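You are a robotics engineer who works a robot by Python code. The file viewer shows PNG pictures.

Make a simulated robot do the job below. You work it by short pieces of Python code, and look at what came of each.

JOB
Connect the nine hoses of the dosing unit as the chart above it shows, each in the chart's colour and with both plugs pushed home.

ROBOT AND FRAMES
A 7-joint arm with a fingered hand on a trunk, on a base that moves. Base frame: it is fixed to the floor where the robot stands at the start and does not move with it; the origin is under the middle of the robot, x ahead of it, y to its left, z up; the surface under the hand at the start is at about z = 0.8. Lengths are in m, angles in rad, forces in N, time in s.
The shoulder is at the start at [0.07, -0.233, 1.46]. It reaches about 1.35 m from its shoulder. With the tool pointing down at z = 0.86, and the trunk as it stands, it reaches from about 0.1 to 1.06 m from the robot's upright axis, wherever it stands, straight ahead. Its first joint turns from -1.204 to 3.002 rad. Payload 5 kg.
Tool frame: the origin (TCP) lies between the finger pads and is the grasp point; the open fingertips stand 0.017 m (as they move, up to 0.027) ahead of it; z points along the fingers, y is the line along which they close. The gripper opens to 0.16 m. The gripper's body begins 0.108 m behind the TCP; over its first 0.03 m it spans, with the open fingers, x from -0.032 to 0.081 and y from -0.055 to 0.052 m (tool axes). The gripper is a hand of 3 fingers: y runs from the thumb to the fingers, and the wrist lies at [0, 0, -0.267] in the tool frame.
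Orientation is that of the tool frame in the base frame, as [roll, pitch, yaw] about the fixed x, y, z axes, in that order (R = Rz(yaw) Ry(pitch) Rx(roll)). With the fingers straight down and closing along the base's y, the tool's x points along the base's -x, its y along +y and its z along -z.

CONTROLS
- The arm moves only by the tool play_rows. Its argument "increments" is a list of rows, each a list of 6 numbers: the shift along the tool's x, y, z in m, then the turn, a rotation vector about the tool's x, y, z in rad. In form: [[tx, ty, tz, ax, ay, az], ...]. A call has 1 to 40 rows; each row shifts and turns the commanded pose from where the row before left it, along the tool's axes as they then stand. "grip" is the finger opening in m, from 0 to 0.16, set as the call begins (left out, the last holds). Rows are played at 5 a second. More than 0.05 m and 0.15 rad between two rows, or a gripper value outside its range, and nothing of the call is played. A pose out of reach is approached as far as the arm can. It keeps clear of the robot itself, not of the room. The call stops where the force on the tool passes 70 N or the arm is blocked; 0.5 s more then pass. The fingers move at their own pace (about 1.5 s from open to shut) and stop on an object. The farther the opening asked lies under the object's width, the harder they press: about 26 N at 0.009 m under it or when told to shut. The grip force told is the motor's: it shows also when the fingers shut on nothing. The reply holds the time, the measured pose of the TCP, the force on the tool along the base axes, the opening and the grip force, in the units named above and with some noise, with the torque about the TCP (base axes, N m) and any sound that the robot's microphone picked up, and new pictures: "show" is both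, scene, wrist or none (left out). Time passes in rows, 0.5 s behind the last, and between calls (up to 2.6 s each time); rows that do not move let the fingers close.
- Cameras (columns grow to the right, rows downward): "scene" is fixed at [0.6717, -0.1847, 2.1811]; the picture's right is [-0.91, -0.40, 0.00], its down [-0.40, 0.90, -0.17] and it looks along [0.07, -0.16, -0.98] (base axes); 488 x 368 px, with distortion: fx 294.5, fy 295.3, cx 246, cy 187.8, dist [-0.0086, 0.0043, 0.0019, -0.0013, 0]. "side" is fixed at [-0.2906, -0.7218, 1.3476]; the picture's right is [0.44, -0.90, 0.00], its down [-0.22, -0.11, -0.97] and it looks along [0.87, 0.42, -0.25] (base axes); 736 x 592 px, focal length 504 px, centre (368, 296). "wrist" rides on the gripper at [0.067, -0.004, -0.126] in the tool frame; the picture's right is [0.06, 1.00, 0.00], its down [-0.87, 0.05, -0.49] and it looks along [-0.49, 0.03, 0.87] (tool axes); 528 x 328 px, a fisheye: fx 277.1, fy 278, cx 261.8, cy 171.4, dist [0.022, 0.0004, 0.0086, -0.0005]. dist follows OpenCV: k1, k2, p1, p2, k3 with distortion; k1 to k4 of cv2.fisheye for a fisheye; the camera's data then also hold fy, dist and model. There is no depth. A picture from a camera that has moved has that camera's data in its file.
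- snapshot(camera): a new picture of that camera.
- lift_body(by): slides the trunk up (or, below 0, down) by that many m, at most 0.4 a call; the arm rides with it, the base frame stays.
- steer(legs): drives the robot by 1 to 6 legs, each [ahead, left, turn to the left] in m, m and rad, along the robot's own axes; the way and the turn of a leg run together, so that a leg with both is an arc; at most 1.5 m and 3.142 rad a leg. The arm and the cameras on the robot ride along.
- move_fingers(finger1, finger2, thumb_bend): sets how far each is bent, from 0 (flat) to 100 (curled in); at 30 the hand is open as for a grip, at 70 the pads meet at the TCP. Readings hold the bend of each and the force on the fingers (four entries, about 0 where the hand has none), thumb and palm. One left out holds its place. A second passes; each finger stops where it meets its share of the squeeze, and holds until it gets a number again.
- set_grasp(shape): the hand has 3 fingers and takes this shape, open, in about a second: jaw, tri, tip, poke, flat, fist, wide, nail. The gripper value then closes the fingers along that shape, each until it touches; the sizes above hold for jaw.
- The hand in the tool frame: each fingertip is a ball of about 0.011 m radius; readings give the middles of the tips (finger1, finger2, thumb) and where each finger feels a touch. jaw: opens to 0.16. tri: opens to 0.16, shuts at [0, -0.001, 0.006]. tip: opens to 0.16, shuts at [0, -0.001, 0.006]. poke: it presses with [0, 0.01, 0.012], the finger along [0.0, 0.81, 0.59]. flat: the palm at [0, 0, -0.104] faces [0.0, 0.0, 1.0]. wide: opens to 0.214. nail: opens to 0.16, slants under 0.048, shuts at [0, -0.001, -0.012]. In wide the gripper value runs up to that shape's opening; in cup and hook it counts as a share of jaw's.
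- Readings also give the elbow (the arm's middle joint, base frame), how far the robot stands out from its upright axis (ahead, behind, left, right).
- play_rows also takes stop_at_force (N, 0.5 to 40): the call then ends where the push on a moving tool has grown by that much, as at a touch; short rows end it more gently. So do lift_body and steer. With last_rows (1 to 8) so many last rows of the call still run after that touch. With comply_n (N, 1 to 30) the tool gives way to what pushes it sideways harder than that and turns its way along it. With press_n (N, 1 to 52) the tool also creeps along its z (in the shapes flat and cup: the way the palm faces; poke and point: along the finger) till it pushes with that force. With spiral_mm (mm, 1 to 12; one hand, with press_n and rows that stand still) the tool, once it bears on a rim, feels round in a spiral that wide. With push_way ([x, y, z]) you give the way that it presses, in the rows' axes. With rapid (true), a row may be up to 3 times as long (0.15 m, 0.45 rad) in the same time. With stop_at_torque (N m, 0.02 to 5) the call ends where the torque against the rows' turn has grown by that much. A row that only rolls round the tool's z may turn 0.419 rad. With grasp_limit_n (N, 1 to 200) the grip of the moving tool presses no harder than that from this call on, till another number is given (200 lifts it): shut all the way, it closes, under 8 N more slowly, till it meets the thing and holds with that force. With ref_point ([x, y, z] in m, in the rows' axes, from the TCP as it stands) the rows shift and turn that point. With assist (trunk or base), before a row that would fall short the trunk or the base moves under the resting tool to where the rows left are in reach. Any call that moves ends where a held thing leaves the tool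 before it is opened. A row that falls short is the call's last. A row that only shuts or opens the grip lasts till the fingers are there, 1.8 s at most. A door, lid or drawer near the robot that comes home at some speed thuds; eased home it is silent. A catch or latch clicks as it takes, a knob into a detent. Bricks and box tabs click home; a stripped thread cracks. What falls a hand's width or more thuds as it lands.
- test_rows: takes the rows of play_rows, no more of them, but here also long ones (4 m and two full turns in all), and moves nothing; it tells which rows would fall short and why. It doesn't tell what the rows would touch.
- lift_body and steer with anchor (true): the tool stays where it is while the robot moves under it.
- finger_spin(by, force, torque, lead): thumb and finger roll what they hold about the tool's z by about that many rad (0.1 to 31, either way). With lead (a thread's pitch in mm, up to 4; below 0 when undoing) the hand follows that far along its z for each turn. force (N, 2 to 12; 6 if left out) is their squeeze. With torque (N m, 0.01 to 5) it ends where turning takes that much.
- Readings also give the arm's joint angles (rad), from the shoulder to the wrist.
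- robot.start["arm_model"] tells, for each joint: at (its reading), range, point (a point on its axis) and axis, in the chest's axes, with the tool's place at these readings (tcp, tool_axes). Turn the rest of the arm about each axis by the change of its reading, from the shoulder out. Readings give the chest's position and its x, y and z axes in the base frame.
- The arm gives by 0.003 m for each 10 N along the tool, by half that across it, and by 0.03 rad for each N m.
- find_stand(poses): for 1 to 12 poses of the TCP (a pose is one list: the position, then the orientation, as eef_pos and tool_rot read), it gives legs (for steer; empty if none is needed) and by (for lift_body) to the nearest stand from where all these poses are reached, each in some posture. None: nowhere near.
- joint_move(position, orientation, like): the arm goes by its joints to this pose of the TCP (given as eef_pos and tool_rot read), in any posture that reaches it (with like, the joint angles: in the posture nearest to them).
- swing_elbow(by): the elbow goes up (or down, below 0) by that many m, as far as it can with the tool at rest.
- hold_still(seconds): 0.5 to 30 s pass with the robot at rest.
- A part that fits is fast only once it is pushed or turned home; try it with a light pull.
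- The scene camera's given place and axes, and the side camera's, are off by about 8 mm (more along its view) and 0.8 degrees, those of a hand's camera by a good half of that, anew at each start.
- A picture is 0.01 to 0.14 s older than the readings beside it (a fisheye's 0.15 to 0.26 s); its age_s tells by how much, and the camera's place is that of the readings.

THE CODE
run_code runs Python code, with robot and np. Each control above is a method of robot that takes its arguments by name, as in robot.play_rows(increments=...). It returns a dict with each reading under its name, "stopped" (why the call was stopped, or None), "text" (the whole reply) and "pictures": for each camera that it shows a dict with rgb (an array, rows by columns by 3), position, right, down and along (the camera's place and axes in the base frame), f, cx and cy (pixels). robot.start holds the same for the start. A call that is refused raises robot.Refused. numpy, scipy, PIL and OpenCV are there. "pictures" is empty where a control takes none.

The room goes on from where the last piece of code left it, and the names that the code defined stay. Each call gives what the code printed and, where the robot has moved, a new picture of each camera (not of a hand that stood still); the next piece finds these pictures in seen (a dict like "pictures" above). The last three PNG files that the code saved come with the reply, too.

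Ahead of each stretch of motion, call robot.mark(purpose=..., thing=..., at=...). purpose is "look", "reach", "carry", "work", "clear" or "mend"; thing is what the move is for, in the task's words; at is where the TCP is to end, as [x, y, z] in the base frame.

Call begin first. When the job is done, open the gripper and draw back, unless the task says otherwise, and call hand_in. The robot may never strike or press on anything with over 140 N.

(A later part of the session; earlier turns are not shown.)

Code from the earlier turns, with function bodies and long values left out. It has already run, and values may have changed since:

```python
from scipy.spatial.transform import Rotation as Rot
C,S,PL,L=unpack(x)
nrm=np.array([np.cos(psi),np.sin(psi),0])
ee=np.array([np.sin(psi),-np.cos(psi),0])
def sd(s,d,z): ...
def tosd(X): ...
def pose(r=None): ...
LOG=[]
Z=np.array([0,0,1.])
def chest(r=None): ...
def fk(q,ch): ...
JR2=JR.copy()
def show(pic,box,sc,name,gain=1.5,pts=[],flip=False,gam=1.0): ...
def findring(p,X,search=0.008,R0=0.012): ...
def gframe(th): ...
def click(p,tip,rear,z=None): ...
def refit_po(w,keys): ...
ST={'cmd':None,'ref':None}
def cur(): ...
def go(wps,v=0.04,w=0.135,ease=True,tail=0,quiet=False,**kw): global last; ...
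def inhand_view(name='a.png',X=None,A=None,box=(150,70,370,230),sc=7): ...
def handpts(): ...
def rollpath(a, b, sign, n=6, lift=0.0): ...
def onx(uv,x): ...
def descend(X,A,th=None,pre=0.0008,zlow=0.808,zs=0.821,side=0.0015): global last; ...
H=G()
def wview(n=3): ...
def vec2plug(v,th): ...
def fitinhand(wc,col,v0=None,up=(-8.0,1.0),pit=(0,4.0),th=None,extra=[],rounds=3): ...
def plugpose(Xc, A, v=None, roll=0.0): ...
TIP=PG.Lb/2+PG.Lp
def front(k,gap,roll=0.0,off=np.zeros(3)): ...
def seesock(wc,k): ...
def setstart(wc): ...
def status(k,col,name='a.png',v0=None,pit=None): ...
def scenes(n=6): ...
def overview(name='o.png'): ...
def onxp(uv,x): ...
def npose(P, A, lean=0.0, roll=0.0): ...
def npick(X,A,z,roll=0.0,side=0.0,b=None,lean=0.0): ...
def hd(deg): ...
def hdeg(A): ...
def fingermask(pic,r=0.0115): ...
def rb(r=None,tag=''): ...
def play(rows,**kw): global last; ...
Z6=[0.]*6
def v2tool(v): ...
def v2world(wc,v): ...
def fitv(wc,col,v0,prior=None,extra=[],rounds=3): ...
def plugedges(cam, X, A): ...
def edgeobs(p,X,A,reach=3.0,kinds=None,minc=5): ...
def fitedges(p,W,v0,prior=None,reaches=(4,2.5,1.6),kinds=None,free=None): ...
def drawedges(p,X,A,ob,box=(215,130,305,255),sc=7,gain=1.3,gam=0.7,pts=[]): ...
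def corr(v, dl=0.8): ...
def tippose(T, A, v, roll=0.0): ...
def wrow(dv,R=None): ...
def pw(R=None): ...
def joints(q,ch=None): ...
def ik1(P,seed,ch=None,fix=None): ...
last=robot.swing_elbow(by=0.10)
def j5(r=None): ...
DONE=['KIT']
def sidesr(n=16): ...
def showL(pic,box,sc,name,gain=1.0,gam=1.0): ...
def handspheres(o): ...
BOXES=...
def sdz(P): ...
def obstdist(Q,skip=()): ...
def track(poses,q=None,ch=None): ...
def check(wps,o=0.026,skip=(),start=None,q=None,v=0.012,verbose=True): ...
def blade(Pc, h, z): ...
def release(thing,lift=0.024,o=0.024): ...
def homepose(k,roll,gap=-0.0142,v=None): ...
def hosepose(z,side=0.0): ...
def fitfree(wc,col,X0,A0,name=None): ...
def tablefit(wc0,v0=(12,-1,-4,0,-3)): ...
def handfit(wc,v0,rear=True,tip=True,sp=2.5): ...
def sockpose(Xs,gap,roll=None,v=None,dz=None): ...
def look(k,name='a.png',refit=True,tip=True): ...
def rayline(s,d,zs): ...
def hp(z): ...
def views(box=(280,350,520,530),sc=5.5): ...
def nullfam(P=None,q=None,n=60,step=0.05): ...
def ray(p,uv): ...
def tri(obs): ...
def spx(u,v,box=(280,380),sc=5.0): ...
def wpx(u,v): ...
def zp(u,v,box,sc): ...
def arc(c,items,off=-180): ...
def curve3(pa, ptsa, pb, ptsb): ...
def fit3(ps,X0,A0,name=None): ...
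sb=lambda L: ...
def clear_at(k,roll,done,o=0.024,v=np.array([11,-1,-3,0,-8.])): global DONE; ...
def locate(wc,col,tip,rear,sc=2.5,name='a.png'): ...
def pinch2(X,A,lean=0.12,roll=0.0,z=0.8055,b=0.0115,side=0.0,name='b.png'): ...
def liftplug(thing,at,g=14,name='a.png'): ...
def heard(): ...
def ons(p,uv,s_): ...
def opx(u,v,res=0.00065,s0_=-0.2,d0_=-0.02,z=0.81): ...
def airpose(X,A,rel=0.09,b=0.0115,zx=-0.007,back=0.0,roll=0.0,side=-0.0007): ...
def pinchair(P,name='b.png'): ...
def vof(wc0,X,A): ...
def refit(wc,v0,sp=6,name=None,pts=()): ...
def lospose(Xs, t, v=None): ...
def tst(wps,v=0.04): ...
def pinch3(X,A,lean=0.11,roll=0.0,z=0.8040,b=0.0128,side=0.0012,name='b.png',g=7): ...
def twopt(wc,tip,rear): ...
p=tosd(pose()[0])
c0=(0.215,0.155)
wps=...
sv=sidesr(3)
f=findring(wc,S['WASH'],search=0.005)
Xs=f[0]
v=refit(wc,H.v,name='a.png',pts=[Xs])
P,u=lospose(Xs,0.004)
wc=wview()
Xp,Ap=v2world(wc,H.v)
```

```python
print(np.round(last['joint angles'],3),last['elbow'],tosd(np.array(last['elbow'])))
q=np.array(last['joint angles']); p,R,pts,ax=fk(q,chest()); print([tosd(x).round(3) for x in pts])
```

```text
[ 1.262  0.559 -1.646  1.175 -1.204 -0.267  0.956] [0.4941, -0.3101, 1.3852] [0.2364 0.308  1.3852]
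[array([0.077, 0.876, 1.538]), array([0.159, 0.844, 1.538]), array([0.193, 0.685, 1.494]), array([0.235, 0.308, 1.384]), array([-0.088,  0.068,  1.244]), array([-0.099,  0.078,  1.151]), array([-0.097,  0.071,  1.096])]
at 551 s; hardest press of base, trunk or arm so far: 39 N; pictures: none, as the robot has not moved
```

```python
def foreclear(J):
    W=sdz(np.array([J[4]+(J[3]-J[4])*t for t in np.linspace(0,0.6,13)])); return (obstdist(W)['water']-0.068).min()
print('now',foreclear(track([pose()])[0][1]))
for ro in (0,0.12,-0.12):
  for ex in (0,3):
    A_=nrm*np.cos(np.radians(ex))+Z*np.sin(np.radians(ex)); P=tippose(Xs+nrm*0.0142,A_,H.v,ro)
    F=nullfam(P,n=24,step=0.08); print('roll',ro,'ex',ex)
    for i,q,el,j in F[::4]:
        J=track([P],q)[0][1]; mg=np.minimum(q-JR2[:,0],JR2[:,1]-q)
        if mg.min()>-0.05: print('  ',i,q.round(2),'elbow',tosd(el).round(2),'j5',j.round(3),'clear %.0f'%(foreclear(J)*1000),'mg %.2f'%mg.min())
```

```text
now -0.005094765123845144
roll 0 ex 0
   -16 [ 1.63  0.38 -2.52  1.24 -0.65  0.19  1.36] elbow [0.14 0.28 1.54] j5 [-0.094  0.088  1.234] clear 19 mg 0.05
   -12 [ 1.56  0.45 -2.31  1.22 -0.81  0.11  1.23] elbow [0.17 0.28 1.5 ] j5 [-0.094  0.08   1.236] clear 11 mg 0.25
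   -8 [ 1.47  0.5  -2.09  1.19 -0.94  0.    1.11] elbow [0.2  0.28 1.46] j5 [-0.091  0.071  1.238] clear 2 mg 0.47
   -4 [ 1.37  0.54 -1.87  1.16 -1.06 -0.11  1.01] elbow [0.22 0.29 1.42] j5 [-0.085  0.061  1.239] clear -8 mg 0.40
   1 [ 1.23  0.56 -1.58  1.13 -1.19 -0.28  0.89] elbow [0.24 0.31 1.37] j5 [-0.075  0.05   1.237] clear -19 mg 0.28
   5 [ 1.12  0.55 -1.35  1.1  -1.28 -0.42  0.8 ] elbow [0.24 0.32 1.32] j5 [-0.064  0.042  1.233] clear -27 mg 0.19
   9 [ 1.02  0.53 -1.11  1.08 -1.36 -0.57  0.72] elbow [0.24 0.34 1.28] j5 [-0.053  0.035  1.228] clear -34 mg 0.11
   13 [ 0.93  0.48 -0.88  1.05 -1.43 -0.73  0.65] elbow [0.22 0.36 1.25] j5 [-0.041  0.029  1.219] clear -40 mg 0.03
   17 [ 0.85  0.42 -0.65  1.03 -1.5  -0.91  0.57] elbow [0.21 0.38 1.21] j5 [-0.029  0.025  1.207] clear -44 mg -0.03
roll 0 ex 3
   -16 [ 1.64  0.38 -2.53  1.28 -0.63  0.12  1.38] elbow [0.14 0.28 1.54] j5 [-0.093  0.1    1.23 ] clear 31 mg 0.03
   -12 [ 1.56  0.46 -2.32  1.26 -0.78  0.03  1.25] elbow [0.18 0.28 1.5 ] j5 [-0.092  0.092  1.232] clear 23 mg 0.24
   -8 [ 1.47  0.52 -2.1   1.24 -0.91 -0.06  1.14] elbow [0.21 0.28 1.46] j5 [-0.088  0.083  1.234] clear 14 mg 0.46
   -4 [ 1.37  0.56 -1.88  1.21 -1.03 -0.18  1.03] elbow [0.23 0.29 1.42] j5 [-0.082  0.075  1.234] clear 6 mg 0.44
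   1 [ 1.22  0.58 -1.59  1.18 -1.15 -0.33  0.91] elbow [0.25 0.31 1.37] j5 [-0.072  0.064  1.232] clear -5 mg 0.31
   5 [ 1.11  0.57 -1.35  1.16 -1.24 -0.47  0.82] elbow [0.25 0.33 1.32] j5 [-0.062  0.056  1.229] clear -13 mg 0.23
   9 [ 1.    0.55 -1.12  1.13 -1.32 -0.61  0.73] elbow [0.25 0.35 1.28] j5 [-0.051  0.05   1.223] clear -19 mg 0.15
   13 [ 0.9   0.5  -0.89  1.11 -1.39 -0.77  0.65] elbow [0.24 0.37 1.24] j5 [-0.039  0.045  1.214] clear -24 mg 0.08
   17 [ 0.82  0.44 -0.66  1.09 -1.45 -0.93  0.57] elbow [0.22 0.39 1.2 ] j5 [-0.027  0.042  1.203] clear -27 mg 0.02
   21 [ 0.75  0.36 -0.43  1.07 -1.5  -1.11  0.48] elbow [0.19 0.41 1.17] j5 [-0.016  0.041  1.189] clear -28 mg -0.04
roll 0.12 ex 0
   -16 [ 1.63  0.45 -2.49  1.28 -0.56  0.18  1.34] elbow [0.18 0.28 1.53] j5 [-0.052  0.087  1.232] clear 18 mg 0.08
   -12 [ 1.55  0.52 -2.28  1.26 -0.71  0.11  1.21] elbow [0.22 0.28 1.5 ] j5 [-0.052  0.08   1.234] clear 11 mg 0.29
   -8 [ 1.45  0.58 -2.06  1.24 -0.85  0.02  1.09] elbow [0.24 0.29 1.46] j5 [-0.049  0.072  1.235] clear 3 mg 0.51
   -4 [ 1.34  0.61 -1.83  1.21 -0.97 -0.08  0.98] elbow [0.26 0.3  1.41] j5 [-0.044  0.064  1.235] clear -5 mg 0.50
   1 [ 1.2   0.63 -1.54  1.18 -1.1  -0.23  0.85] elbow [0.28 0.32 1.36] j5 [-0.035  0.054  1.233] clear -15 mg 0.37
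   5 [ 1.09  0.61 -1.3   1.16 -1.19 -0.35  0.76] elbow [0.28 0.33 1.32] j5 [-0.025  0.047  1.23 ] clear -22 mg 0.27
   9 [ 0.98  0.58 -1.07  1.13 -1.28 -0.49  0.68] elbow [0.27 0.35 1.28] j5 [-0.015  0.041  1.224] clear -28 mg 0.19
   13 [ 0.88  0.53 -0.84  1.11 -1.36 -0.65  0.6 ] elbow [0.26 0.37 1.24] j5 [-0.004  0.036  1.215] clear -33 mg 0.11
   17 [ 0.8   0.46 -0.61  1.09 -1.43 -0.81  0.51] elbow [0.23 0.39 1.2 ] j5 [0.007 0.033 1.204] clear -36 mg 0.04
   21 [ 0.74  0.38 -0.38  1.07 -1.49 -0.99  0.43] elbow [0.2  0.41 1.17] j5 [0.018 0.032 1.189] clear -37 mg -0.03
roll 0.12 ex 3
   -16 [ 1.64  0.46 -2.5   1.32 -0.53  0.11  1.35] elbow [0.18 0.28 1.54] j5 [-0.05   0.098  1.228] clear 29 mg 0.06
   -12 [ 1.55  0.53 -2.29  1.3  -0.68  0.04  1.22] elbow [0.22 0.28 1.5 ] j5 [-0.049  0.092  1.23 ] clear 23 mg 0.27
   -8 [ 1.45  0.59 -2.07  1.28 -0.81 -0.05  1.1 ] elbow [0.25 0.29 1.46] j5 [-0.046  0.085  1.231] clear 16 mg 0.50
   -4 [ 1.34  0.63 -1.84  1.26 -0.93 -0.14  0.99] elbow [0.27 0.3  1.41] j5 [-0.041  0.077  1.231] clear 8 mg 0.54
   1 [ 1.19  0.64 -1.55  1.23 -1.06 -0.28  0.87] elbow [0.29 0.32 1.36] j5 [-0.032  0.068  1.228] clear -1 mg 0.41
   5 [ 1.07  0.63 -1.31  1.21 -1.15 -0.4   0.77] elbow [0.29 0.34 1.31] j5 [-0.023  0.062  1.225] clear -7 mg 0.32
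   9 [ 0.96  0.6  -1.07  1.19 -1.23 -0.53  0.68] elbow [0.28 0.36 1.27] j5 [-0.013  0.056  1.219] clear -13 mg 0.23
   13 [ 0.86  0.55 -0.84  1.17 -1.31 -0.68  0.59] elbow [0.27 0.38 1.23] j5 [-0.002  0.052  1.21 ] clear -17 mg 0.16
   17 [ 0.77  0.48 -0.61  1.15 -1.38 -0.83  0.5 ] elbow [0.25 0.4  1.19] j5 [0.009 0.049 1.199] clear -20 mg 0.09
   21 [ 0.71  0.4  -0.39  1.13 -1.43 -1.    0.41] elbow [0.22 0.43 1.16] j5 [0.019 0.049 1.185] clear -20 mg 0.03
roll -0.12 ex 0
   -16 [ 1.63  0.3  -2.55  1.19 -0.75  0.22  1.37] elbow [0.1  0.28 1.53] j5 [-0.136  0.09   1.23 ] clear 32 mg 0.01
   -12 [ 1.56  0.37 -2.35  1.16 -0.9   0.12  1.24] elbow [0.13 0.28 1.5 ] j5 [-0.136  0.081  1.233] clear 24 mg 0.22
   -8 [ 1.48  0.43 -2.13  1.13 -1.04 -0.    1.13] elbow [0.16 0.28 1.46] j5 [-0.133  0.07   1.236] clear 13 mg 0.43
   -4 [ 1.38  0.47 -1.91  1.1  -1.15 -0.14  1.03] elbow [0.18 0.29 1.42] j5 [-0.127  0.06   1.237] clear 1 mg 0.31
   1 [ 1.26  0.49 -1.62  1.06 -1.28 -0.32  0.92] elbow [0.2  0.3  1.37] j5 [-0.115  0.047  1.236] clear -16 mg 0.19
   5 [ 1.16  0.49 -1.39  1.03 -1.36 -0.47  0.84] elbow [0.2  0.32 1.33] j5 [-0.104  0.037  1.233] clear -29 mg 0.11
   9 [ 1.06  0.47 -1.16  1.   -1.44 -0.64  0.76] elbow [0.2  0.33 1.29] j5 [-0.092  0.029  1.227] clear -40 mg 0.03
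   13 [ 0.97  0.43 -0.93  0.98 -1.5  -0.81  0.69] elbow [0.19 0.35 1.26] j5 [-0.079  0.023  1.218] clear -46 mg -0.04
roll -0.12 ex 3
   -16 [ 1.64  0.3  -2.56  1.23 -0.73  0.14  1.41] elbow [0.1  0.28 1.54] j5 [-0.135  0.102  1.227] clear 42 mg 0.00
   -12 [ 1.56  0.38 -2.36  1.2  -0.88  0.05  1.28] elbow [0.13 0.28 1.5 ] j5 [-0.134  0.093  1.23 ] clear 34 mg 0.21
   -8 [ 1.48  0.44 -2.14  1.18 -1.01 -0.07  1.16] elbow [0.17 0.28 1.46] j5 [-0.131  0.083  1.232] clear 23 mg 0.43
   -4 [ 1.38  0.48 -1.92  1.15 -1.12 -0.2   1.06] elbow [0.19 0.29 1.42] j5 [-0.124  0.073  1.233] clear 11 mg 0.34
   1 [ 1.25  0.51 -1.63  1.11 -1.24 -0.37  0.94] elbow [0.21 0.3  1.37] j5 [-0.113  0.06   1.232] clear -4 mg 0.22
   5 [ 1.14  0.51 -1.4   1.09 -1.33 -0.52  0.86] elbow [0.21 0.32 1.33] j5 [-0.102  0.051  1.228] clear -16 mg 0.14
   9 [ 1.04  0.49 -1.16  1.06 -1.4  -0.68  0.78] elbow [0.21 0.34 1.29] j5 [-0.09   0.044  1.223] clear -25 mg 0.06
   13 [ 0.95  0.45 -0.93  1.04 -1.47 -0.85  0.71] elbow [0.2  0.36 1.25] j5 [-0.077  0.038  1.214] clear -31 mg -0.00
at 551 s; hardest press of base, trunk or arm so far: 39 N; pictures: none, as the robot has not moved
```

```python
p,R=pose(); P=(p-nrm*0.005,Rot.from_rotvec(ee*0.03*np.sign((np.cross(ee,-R[:,2])@(-nrm)))).as_matrix()@R)
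print('j5 after',tosd(track([P])[0][1][4]).round(3))
go([P],v=0.005,tail=1)
last=robot.swing_elbow(by=0.14); LOG.append(last); ST['cmd']=None; rb()
print(np.round(last['joint angles'],2),j5().round(3),'clear',foreclear(track([pose()])[0][1]).round(3))
wc=wview(); v=refit(wc,H.v,name='a.png',pts=[Xs]); f=findring(wc,S['WASH'],search=0.005); print(f and ((tosd(f[0])-tosd(S['WASH']))*1000).round(1))
```

```text
j5 after [-0.085  0.076  1.238]
 t 552.6 tcp [-0.0872  0.0478  0.8823] F(s,in,z) [-0.5  0.   0.5] ff [0.0, 7.8, 10.9] open 0.0024 tips [[15.3, 9.3, -11.6], [-14.7, 14.1, -10.5], [0.1, -16.4, -12.4]]
  > touch: [-, [-0.0141, 0.006, -0.0033], [-0.0049, -0.0075, -0.003]]
  > the forearm leant on something, up to 8 N
  > hardest press of base, trunk or arm so far: 39 N
  > stops so far: 1
 t 554.6 tcp [-0.0869  0.0477  0.8824] F(s,in,z) [-0.5  0.2 -0.6] ff [0.0, 7.6, 10.3] open 0.0024 tips [[15.3, 9.3, -11.6], [-14.7, 14.1, -10.5], [0.1, -16.4, -12.4]]
  > touch: [-, [-0.0153, 0.0065, -0.0028], [-0.006, -0.0082, -0.0027]]
  > hardest press of base, trunk or arm so far: 39 N
  > stops so far: 1
[ 1.61  0.43 -2.4   1.31 -0.77  0.07  1.33] [-0.099  0.108  1.238] clear 0.038
refit [13.2  0.2 -2.1 -1.8 -3. ] score 31.1 {0: (9, -0.09), 1: (7, 0.01), 2: (5, -0.2), 4: (10, 0.35), 5: (9, -0.22)}
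[0.2 0.  0.1]
at 555 s; hardest press of base, trunk or arm so far: 39 N; pictures: scene, wrist, side, a.png
```

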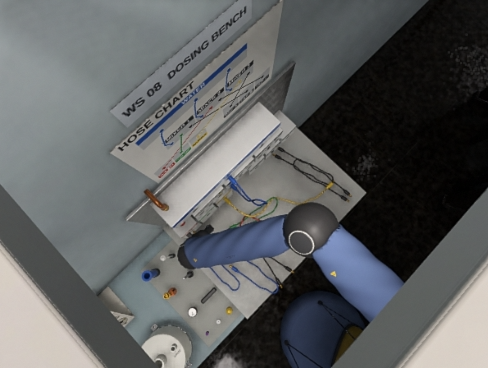

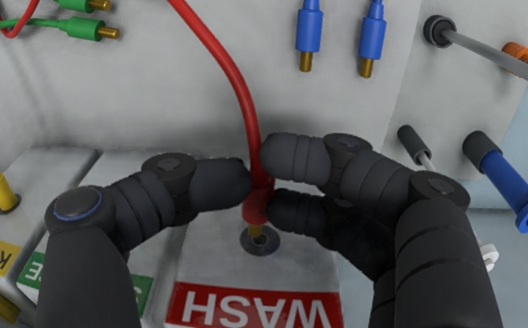

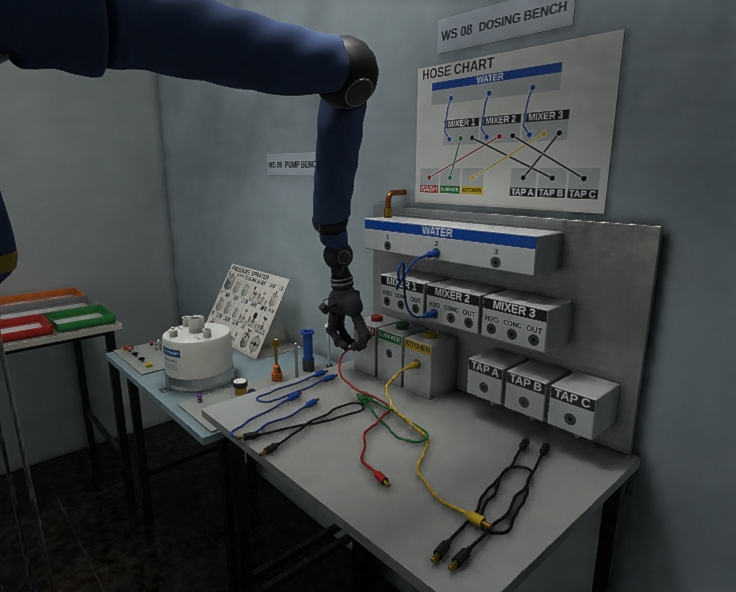

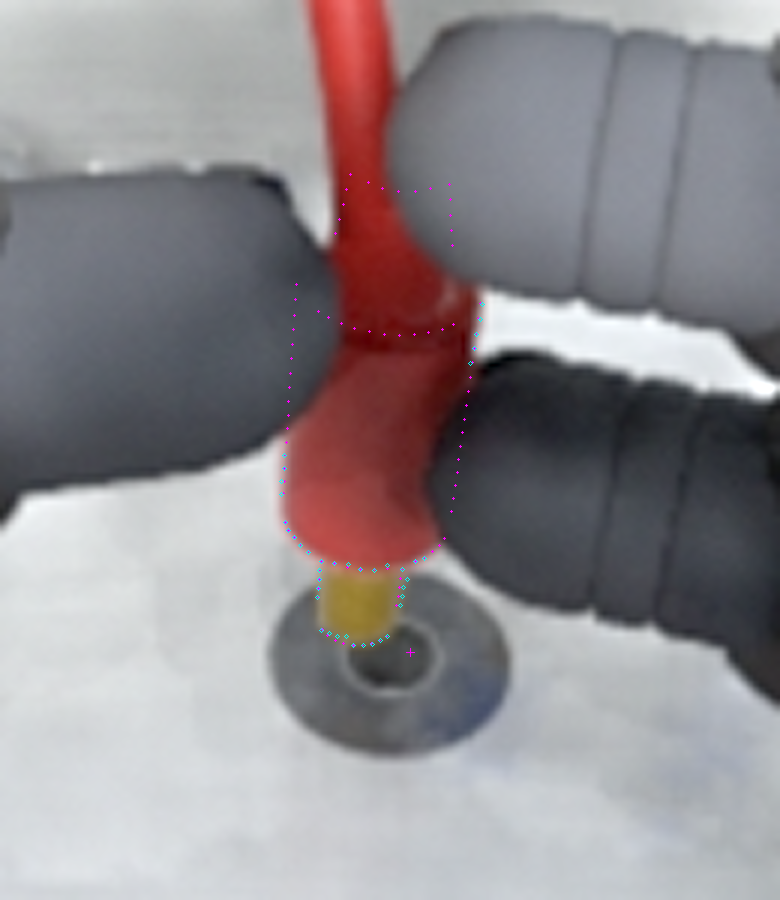

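```python
def homeclear(Xs):
    P=sockpose(Xs,-0.0142,dz=0.0); return foreclear(track([P])[0][1])
def approach(Xs,t=0.003,need=0.006):
    global wc,u
    c=homeclear(Xs); print('forearm clearance at home %.0f mm'%(c*1000))
    if c<need: print('NOT MOVED'); return False
    setstart(wc); P,u=lospose(Xs,t); go([P],v=0.012,w=0.08,tail=3)
    wc=wview(); show(wc,(195,130,325,280),6,'a.png',1.6,gam=0.7,pts=[Xs]); Xp,Ap=v2world(wc,H.v); print('tip-ring',((tosd(Xp+Ap*TIP)-tosd(Xs))*1000).round(1),'dir',np.degrees([Ap@ee,Ap[2]]).round(1),'home clear',homeclear(Xs).round(3)); return True
H.v=np.array([13.2,0.2,-2.2,-1.5,-5.0]); H.roll=-0.03; Xs=f[0]
robot.mark(purpose='carry',thing='red hose plug to WASH',at=[float(x) for x in Xs-nrm*0.042])
approach(Xs)
```

```text
forearm clearance at home 11 mm
 t 555.5 tcp [-0.0886  0.0421  0.8835] F(s,in,z) [ 0.2 -1.5 -0.4] ff [0.6, 7.5, 10.8] open 0.0027 tips [[15.3, 9.3, -11.6], [-14.7, 14.1, -10.5], [0.1, -16.4, -12.4]]
  > touch: [[0.01, 0.002, -0.002], [-0.0178, 0.0066, -0.0028], [-0.0053, -0.0081, -0.0027]]
  > hardest press of base, trunk or arm so far: 39 N
  > stops so far: 1
tip-ring [-1.3  1.2  2.6] dir [-0.   1.4] home clear 0.009
at 556 s; hardest press of base, trunk or arm so far: 39 N; pictures: scene, wrist, side, a.png
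```

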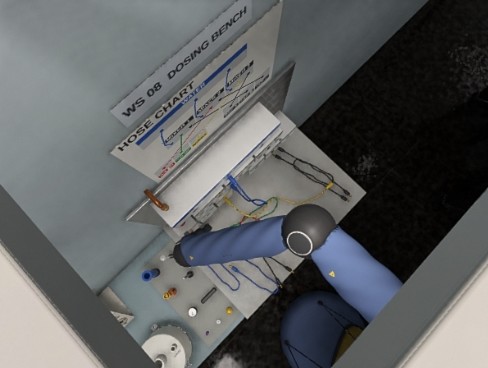

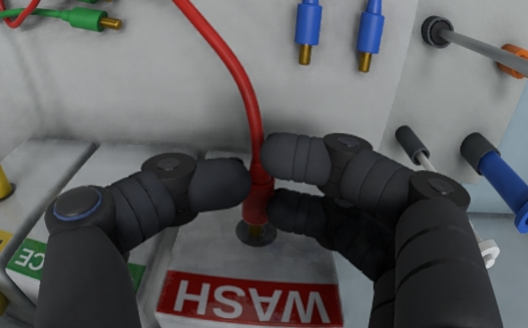

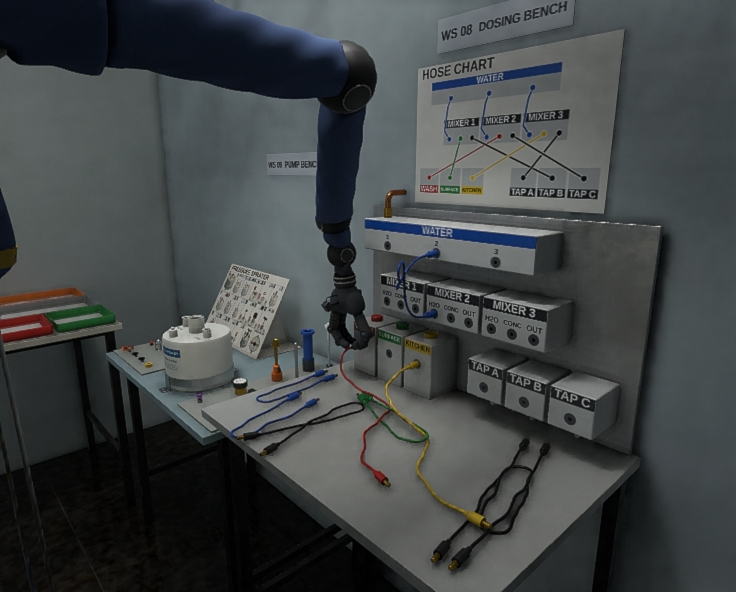

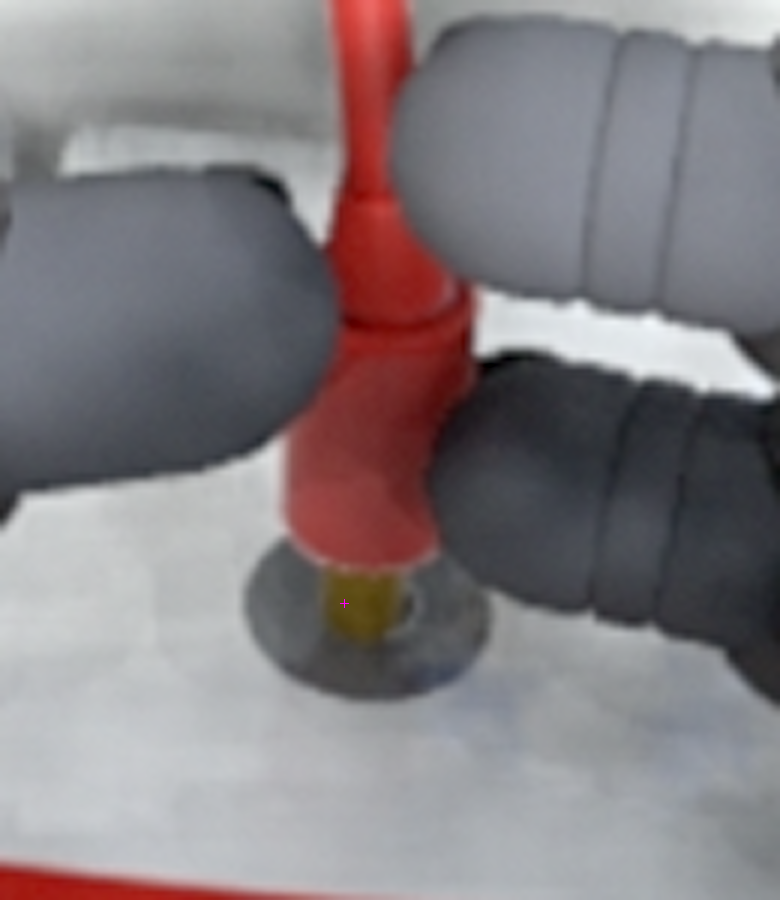

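```python
robot.mark(purpose='work',thing='red hose plug into WASH',at=[float(x) for x in Xs-nrm*0.026])
play([wrow(-ee*0.001-Z*0.0009-nrm*0.0003)]+[Z6]*6,press_n=4,push_way=pw())
wc=wview(); show(wc,(195,130,325,280),6,'a.png',1.6,gam=0.7); print(j5())
```

```text
t 557.2 tcp [-0.0907  0.0382  0.8828] F(s,in,z) [ 0.6 -1.3 -0.9] ff [0.6, 6.7, 11.3] open 0.0024 tips [[15.3, 9.3, -11.6], [-15.1, 14.2, -10.5], [0.1, -16.4, -12.4]]
  > touch: [[0.0091, 0.0017, -0.0021], [-0.0172, 0.0063, -0.0017], [-0.0057, -0.0079, -0.0023]]
  > hardest press of base, trunk or arm so far: 39 N
  > stops so far: 1
[-0.1061  0.0904  1.2391]
at 557 s; hardest press of base, trunk or arm so far: 39 N; pictures: scene, wrist, side, a.png
```

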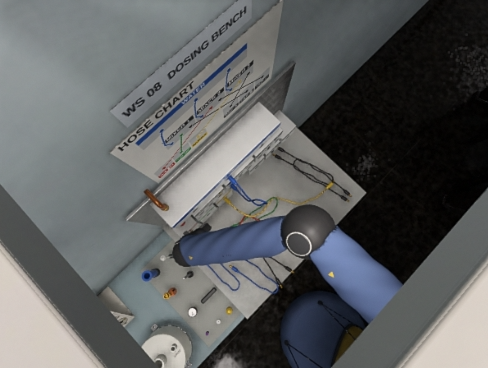

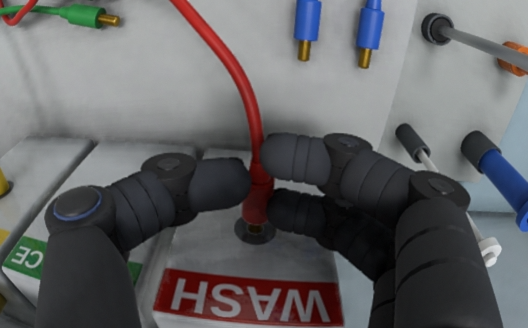

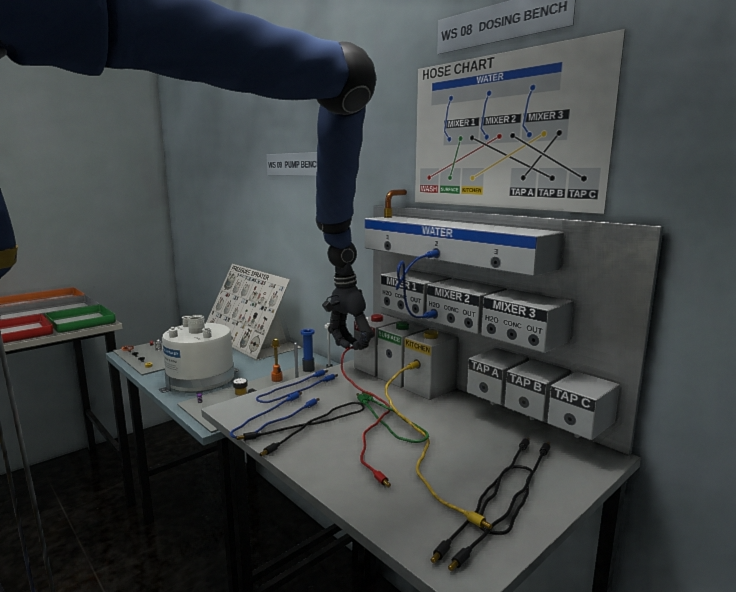

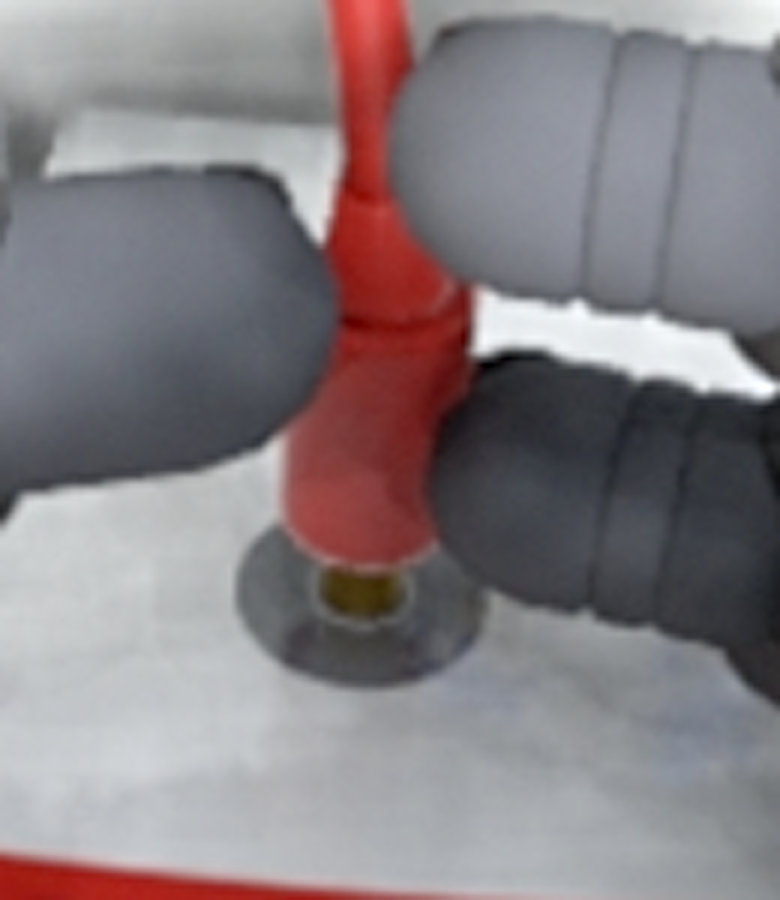

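```python
def pushhome(tilt=0.0,n1=8,g=(14,19)):
    play([[0,0,0,0,-tilt/4,0]]*4+[Z6]*(n1-4),press_n=10,push_way=pw(),grip=0.0,grasp_limit_n=g[0])
    if not heard() and not last['stopped'] and 'leant' not in last['text']:
        play([Z6]*12,press_n=16,push_way=pw(),grip=0.0,grasp_limit_n=g[1])
    print(heard(),j5().round(3)); w=wview(); show(w,(195,130,325,280),6,'a.png',1.6,gam=0.7); return w
wc=pushhome(0.03)
```

```text
t 558.9 tcp [-0.0893  0.0327  0.8812] F(s,in,z) [ 1.3 -5.5 -2. ] ff [2.9, 8.0, 15.1] open 0.0014 tips [[15.5, 7.8, -11.8], [-14.8, 13.2, -9.8], [0.1, -16.4, -12.4]]
  > touch: [[0.0087, 0.0013, -0.0038], [-0.0174, 0.0064, -0.0014], [-0.0059, -0.0083, -0.0018]]
  > hardest press of base, trunk or arm so far: 39 N
  > stops so far: 1
 t 561.5 tcp [-0.0911  0.0271  0.8829] F(s,in,z) [  1.2 -12.7  -1. ] ff [9.4, 11.4, 19.6] open 0.0 tips [[15.5, 6.6, -11.7], [-14.8, 13.2, -9.8], [-0.2, -16.2, -11.0]]
  > touch: [[0.009, 0.0003, -0.0027], [-0.0139, 0.0055, -0.0011], [-0.0063, -0.0089, -0.0021]]
  > heard: snap
  > hardest press of base, trunk or arm so far: 39 N
  > stops so far: 1
['heard: snap'] [-0.106  0.087  1.238]
at 562 s; hardest press of base, trunk or arm so far: 39 N; pictures: scene, wrist, side, a.png
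```

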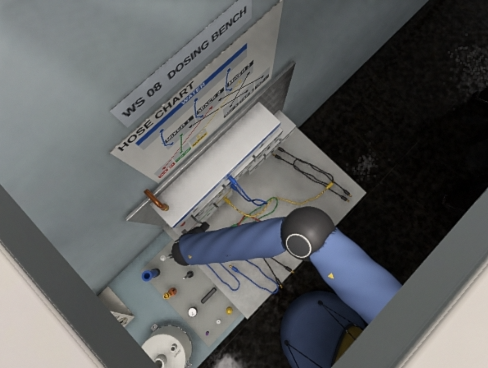

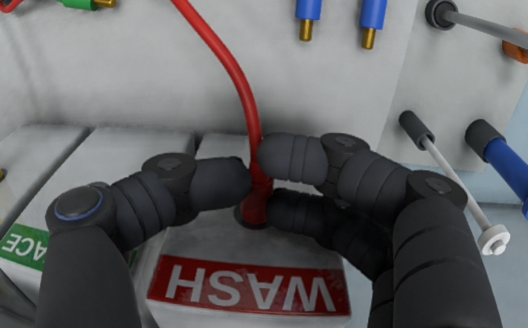

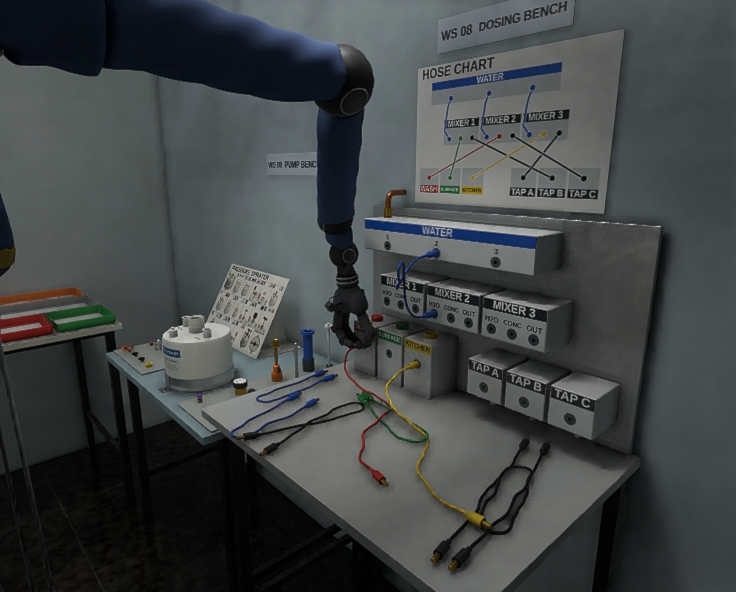

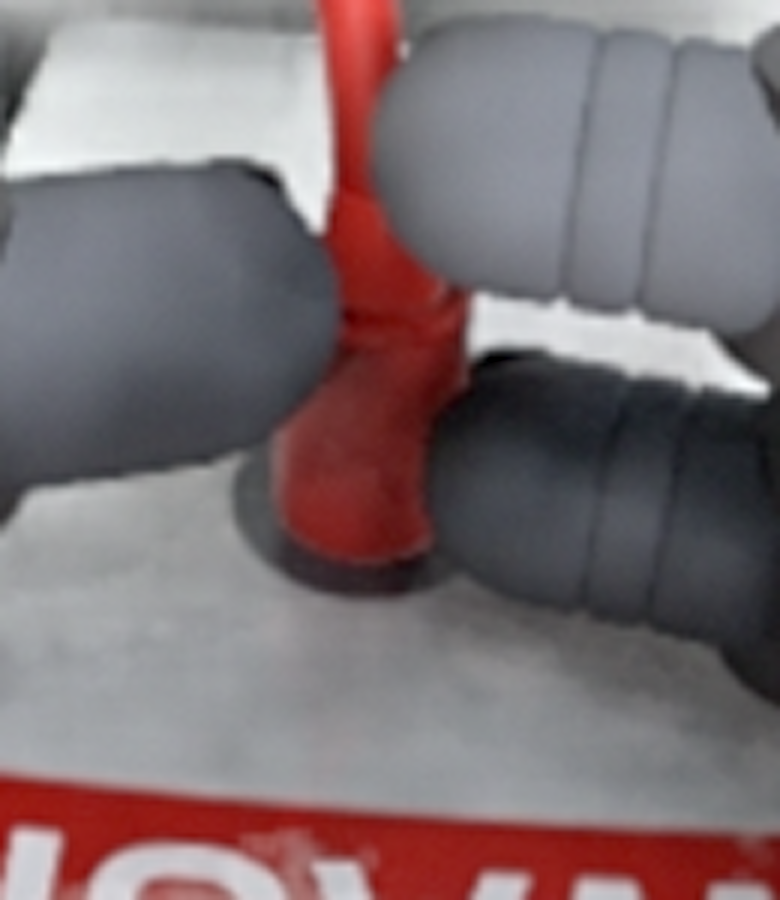

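```python
release('red hose plug in WASH'); DONE.append('WASH')
wps=[npose(sd(-0.08,0.075,0.935),hd(0),lean=0.15),npose(sd(0.02,0.17,0.95),hd(0),lean=0.12),npose(sd(0.14,0.215,0.92),hd(0),lean=0.05)]
check(wps)
robot.mark(purpose='reach',thing='bend of the green hose',at=[float(x) for x in sd(0.25,0.17,0.81)])
go(wps,v=0.04,tail=3)
wc=views((300,350,480,500),7)
```

```text
t 563.4 tcp [-0.0904  0.0303  0.9072] F(s,in,z) [ 0.3  0.  -1.2] ff [0.2, 0.0, 0.0] open 0.0245 tips [[15.0, 23.1, -10.6], [-15.1, 23.1, -12.0], [-0.5, -23.8, -13.0]]
  > hardest press of base, trunk or arm so far: 39 N
  > stops so far: 1
28 steps; {'tanks': (15, 'frontf', 0)} q end [ 1.67  0.96 -2.33  1.82 -0.88 -0.15  1.18] min margin j3 0.24 j5 [0.145 0.22  1.28 ]
 t 567.2 tcp [0.1406 0.2156 0.9199] F(s,in,z) [-0.   0.1 -0. ] ff [0.1, 0.0, 0.0] open 0.0245 tips [[15.0, 23.1, -10.6], [-15.1, 23.1, -12.0], [-0.5, -23.8, -13.0]]
  > hardest press of base, trunk or arm so far: 39 N
  > stops so far: 1
at 567 s; hardest press of base, trunk or arm so far: 39 N; pictures: scene, wrist, side, a.png, b.png, c.png
```

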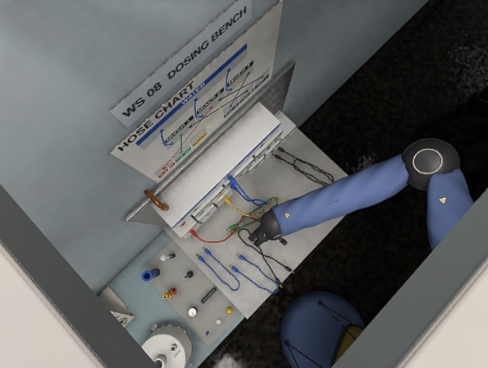

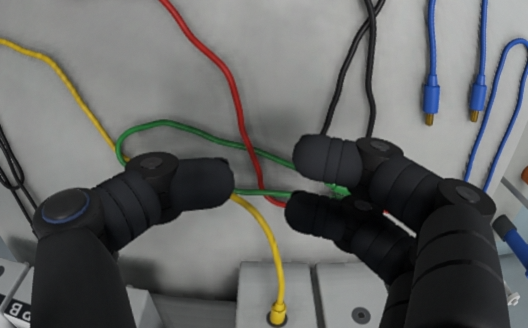

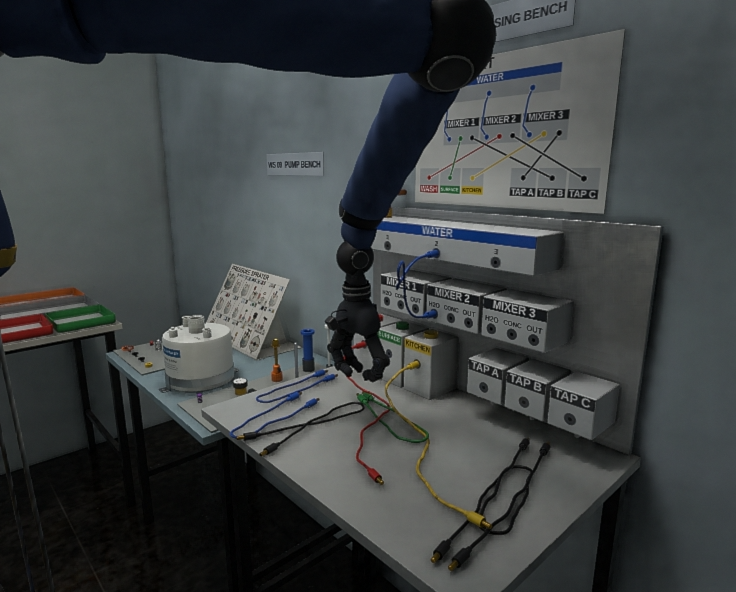

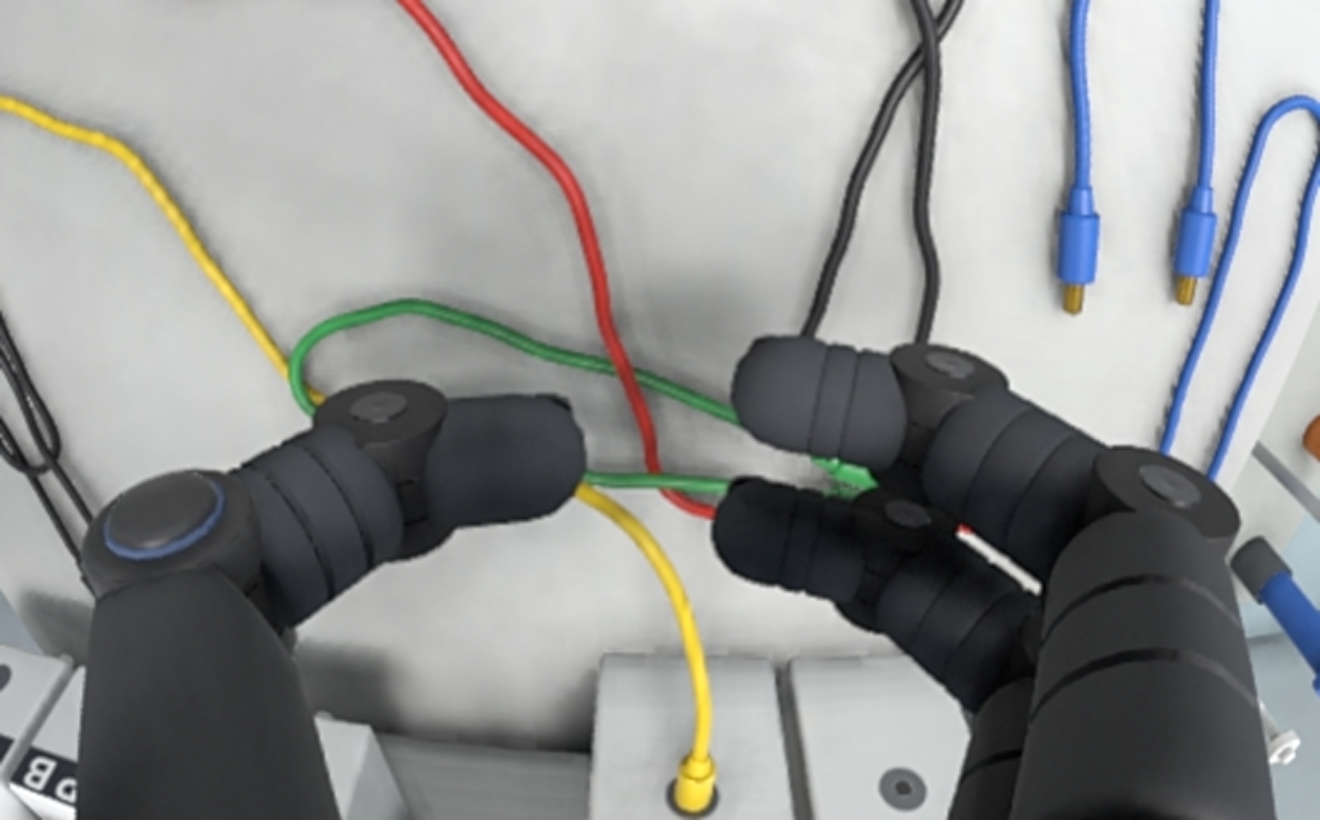

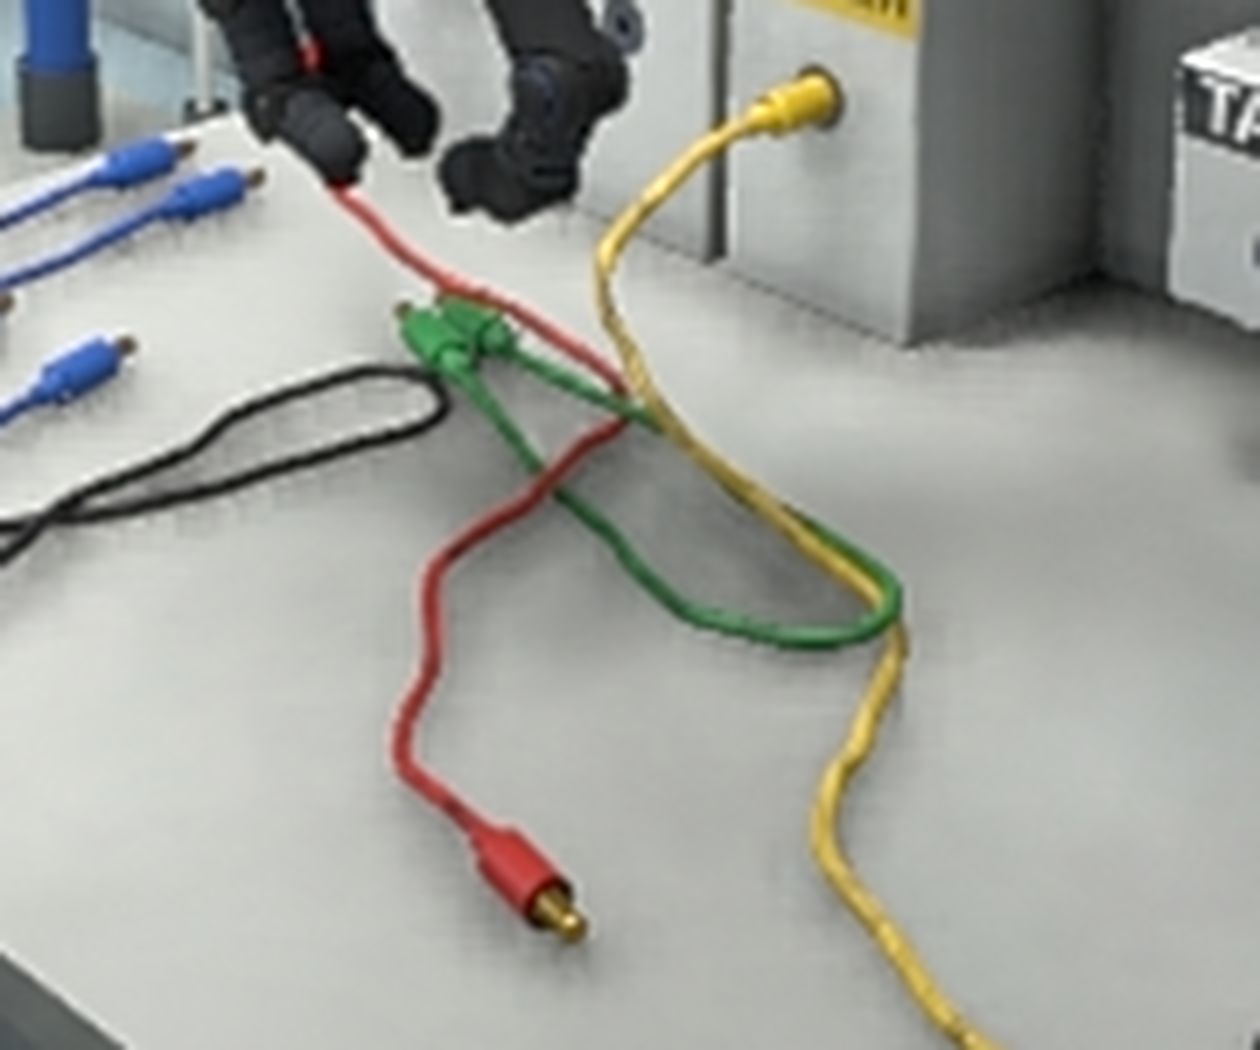

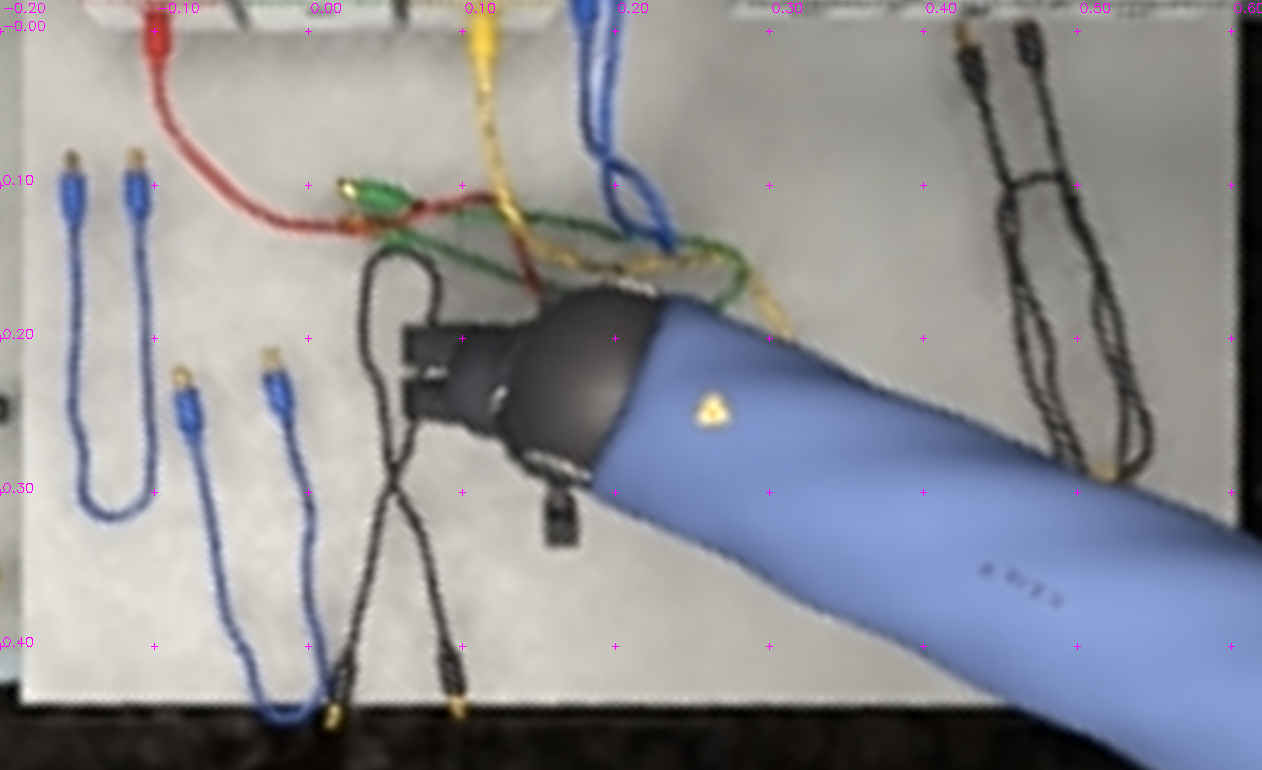

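```python
P=npose(sd(0.281,0.157,0.85),hd(5),lean=0.0); wps=[npose(sd(0.23,0.185,0.885),hd(3),lean=0.02),P]; check(wps,0.015)
go(wps,v=0.03,tail=3,grip=0.016)
wc=wview(); show(wc,(0,0,528,328),2.5,'a.png',1.2,gam=0.8); sv=sidesr(8); bx=(370,395,450,460); showL(sv,bx,15,'b.png',1.5,0.85)
```

```text
15 steps; {} q end [ 1.49  1.06 -2.21  1.53 -0.85 -0.02  0.76] min margin j3 0.35 j5 [0.282 0.156 1.211]
 t 569.5 tcp [0.2805 0.1569 0.8496] F(s,in,z) [0.1 0.  0.4] ff [0.0, 0.1, 0.0] open 0.0155 tips [[15.4, 18.6, -11.3], [-15.1, 19.3, -10.3], [0.3, -19.9, -12.9]]
  > hardest press of base, trunk or arm so far: 39 N
  > stops so far: 1
at 570 s; hardest press of base, trunk or arm so far: 39 N; pictures: scene, wrist, side, a.png, b.png
```

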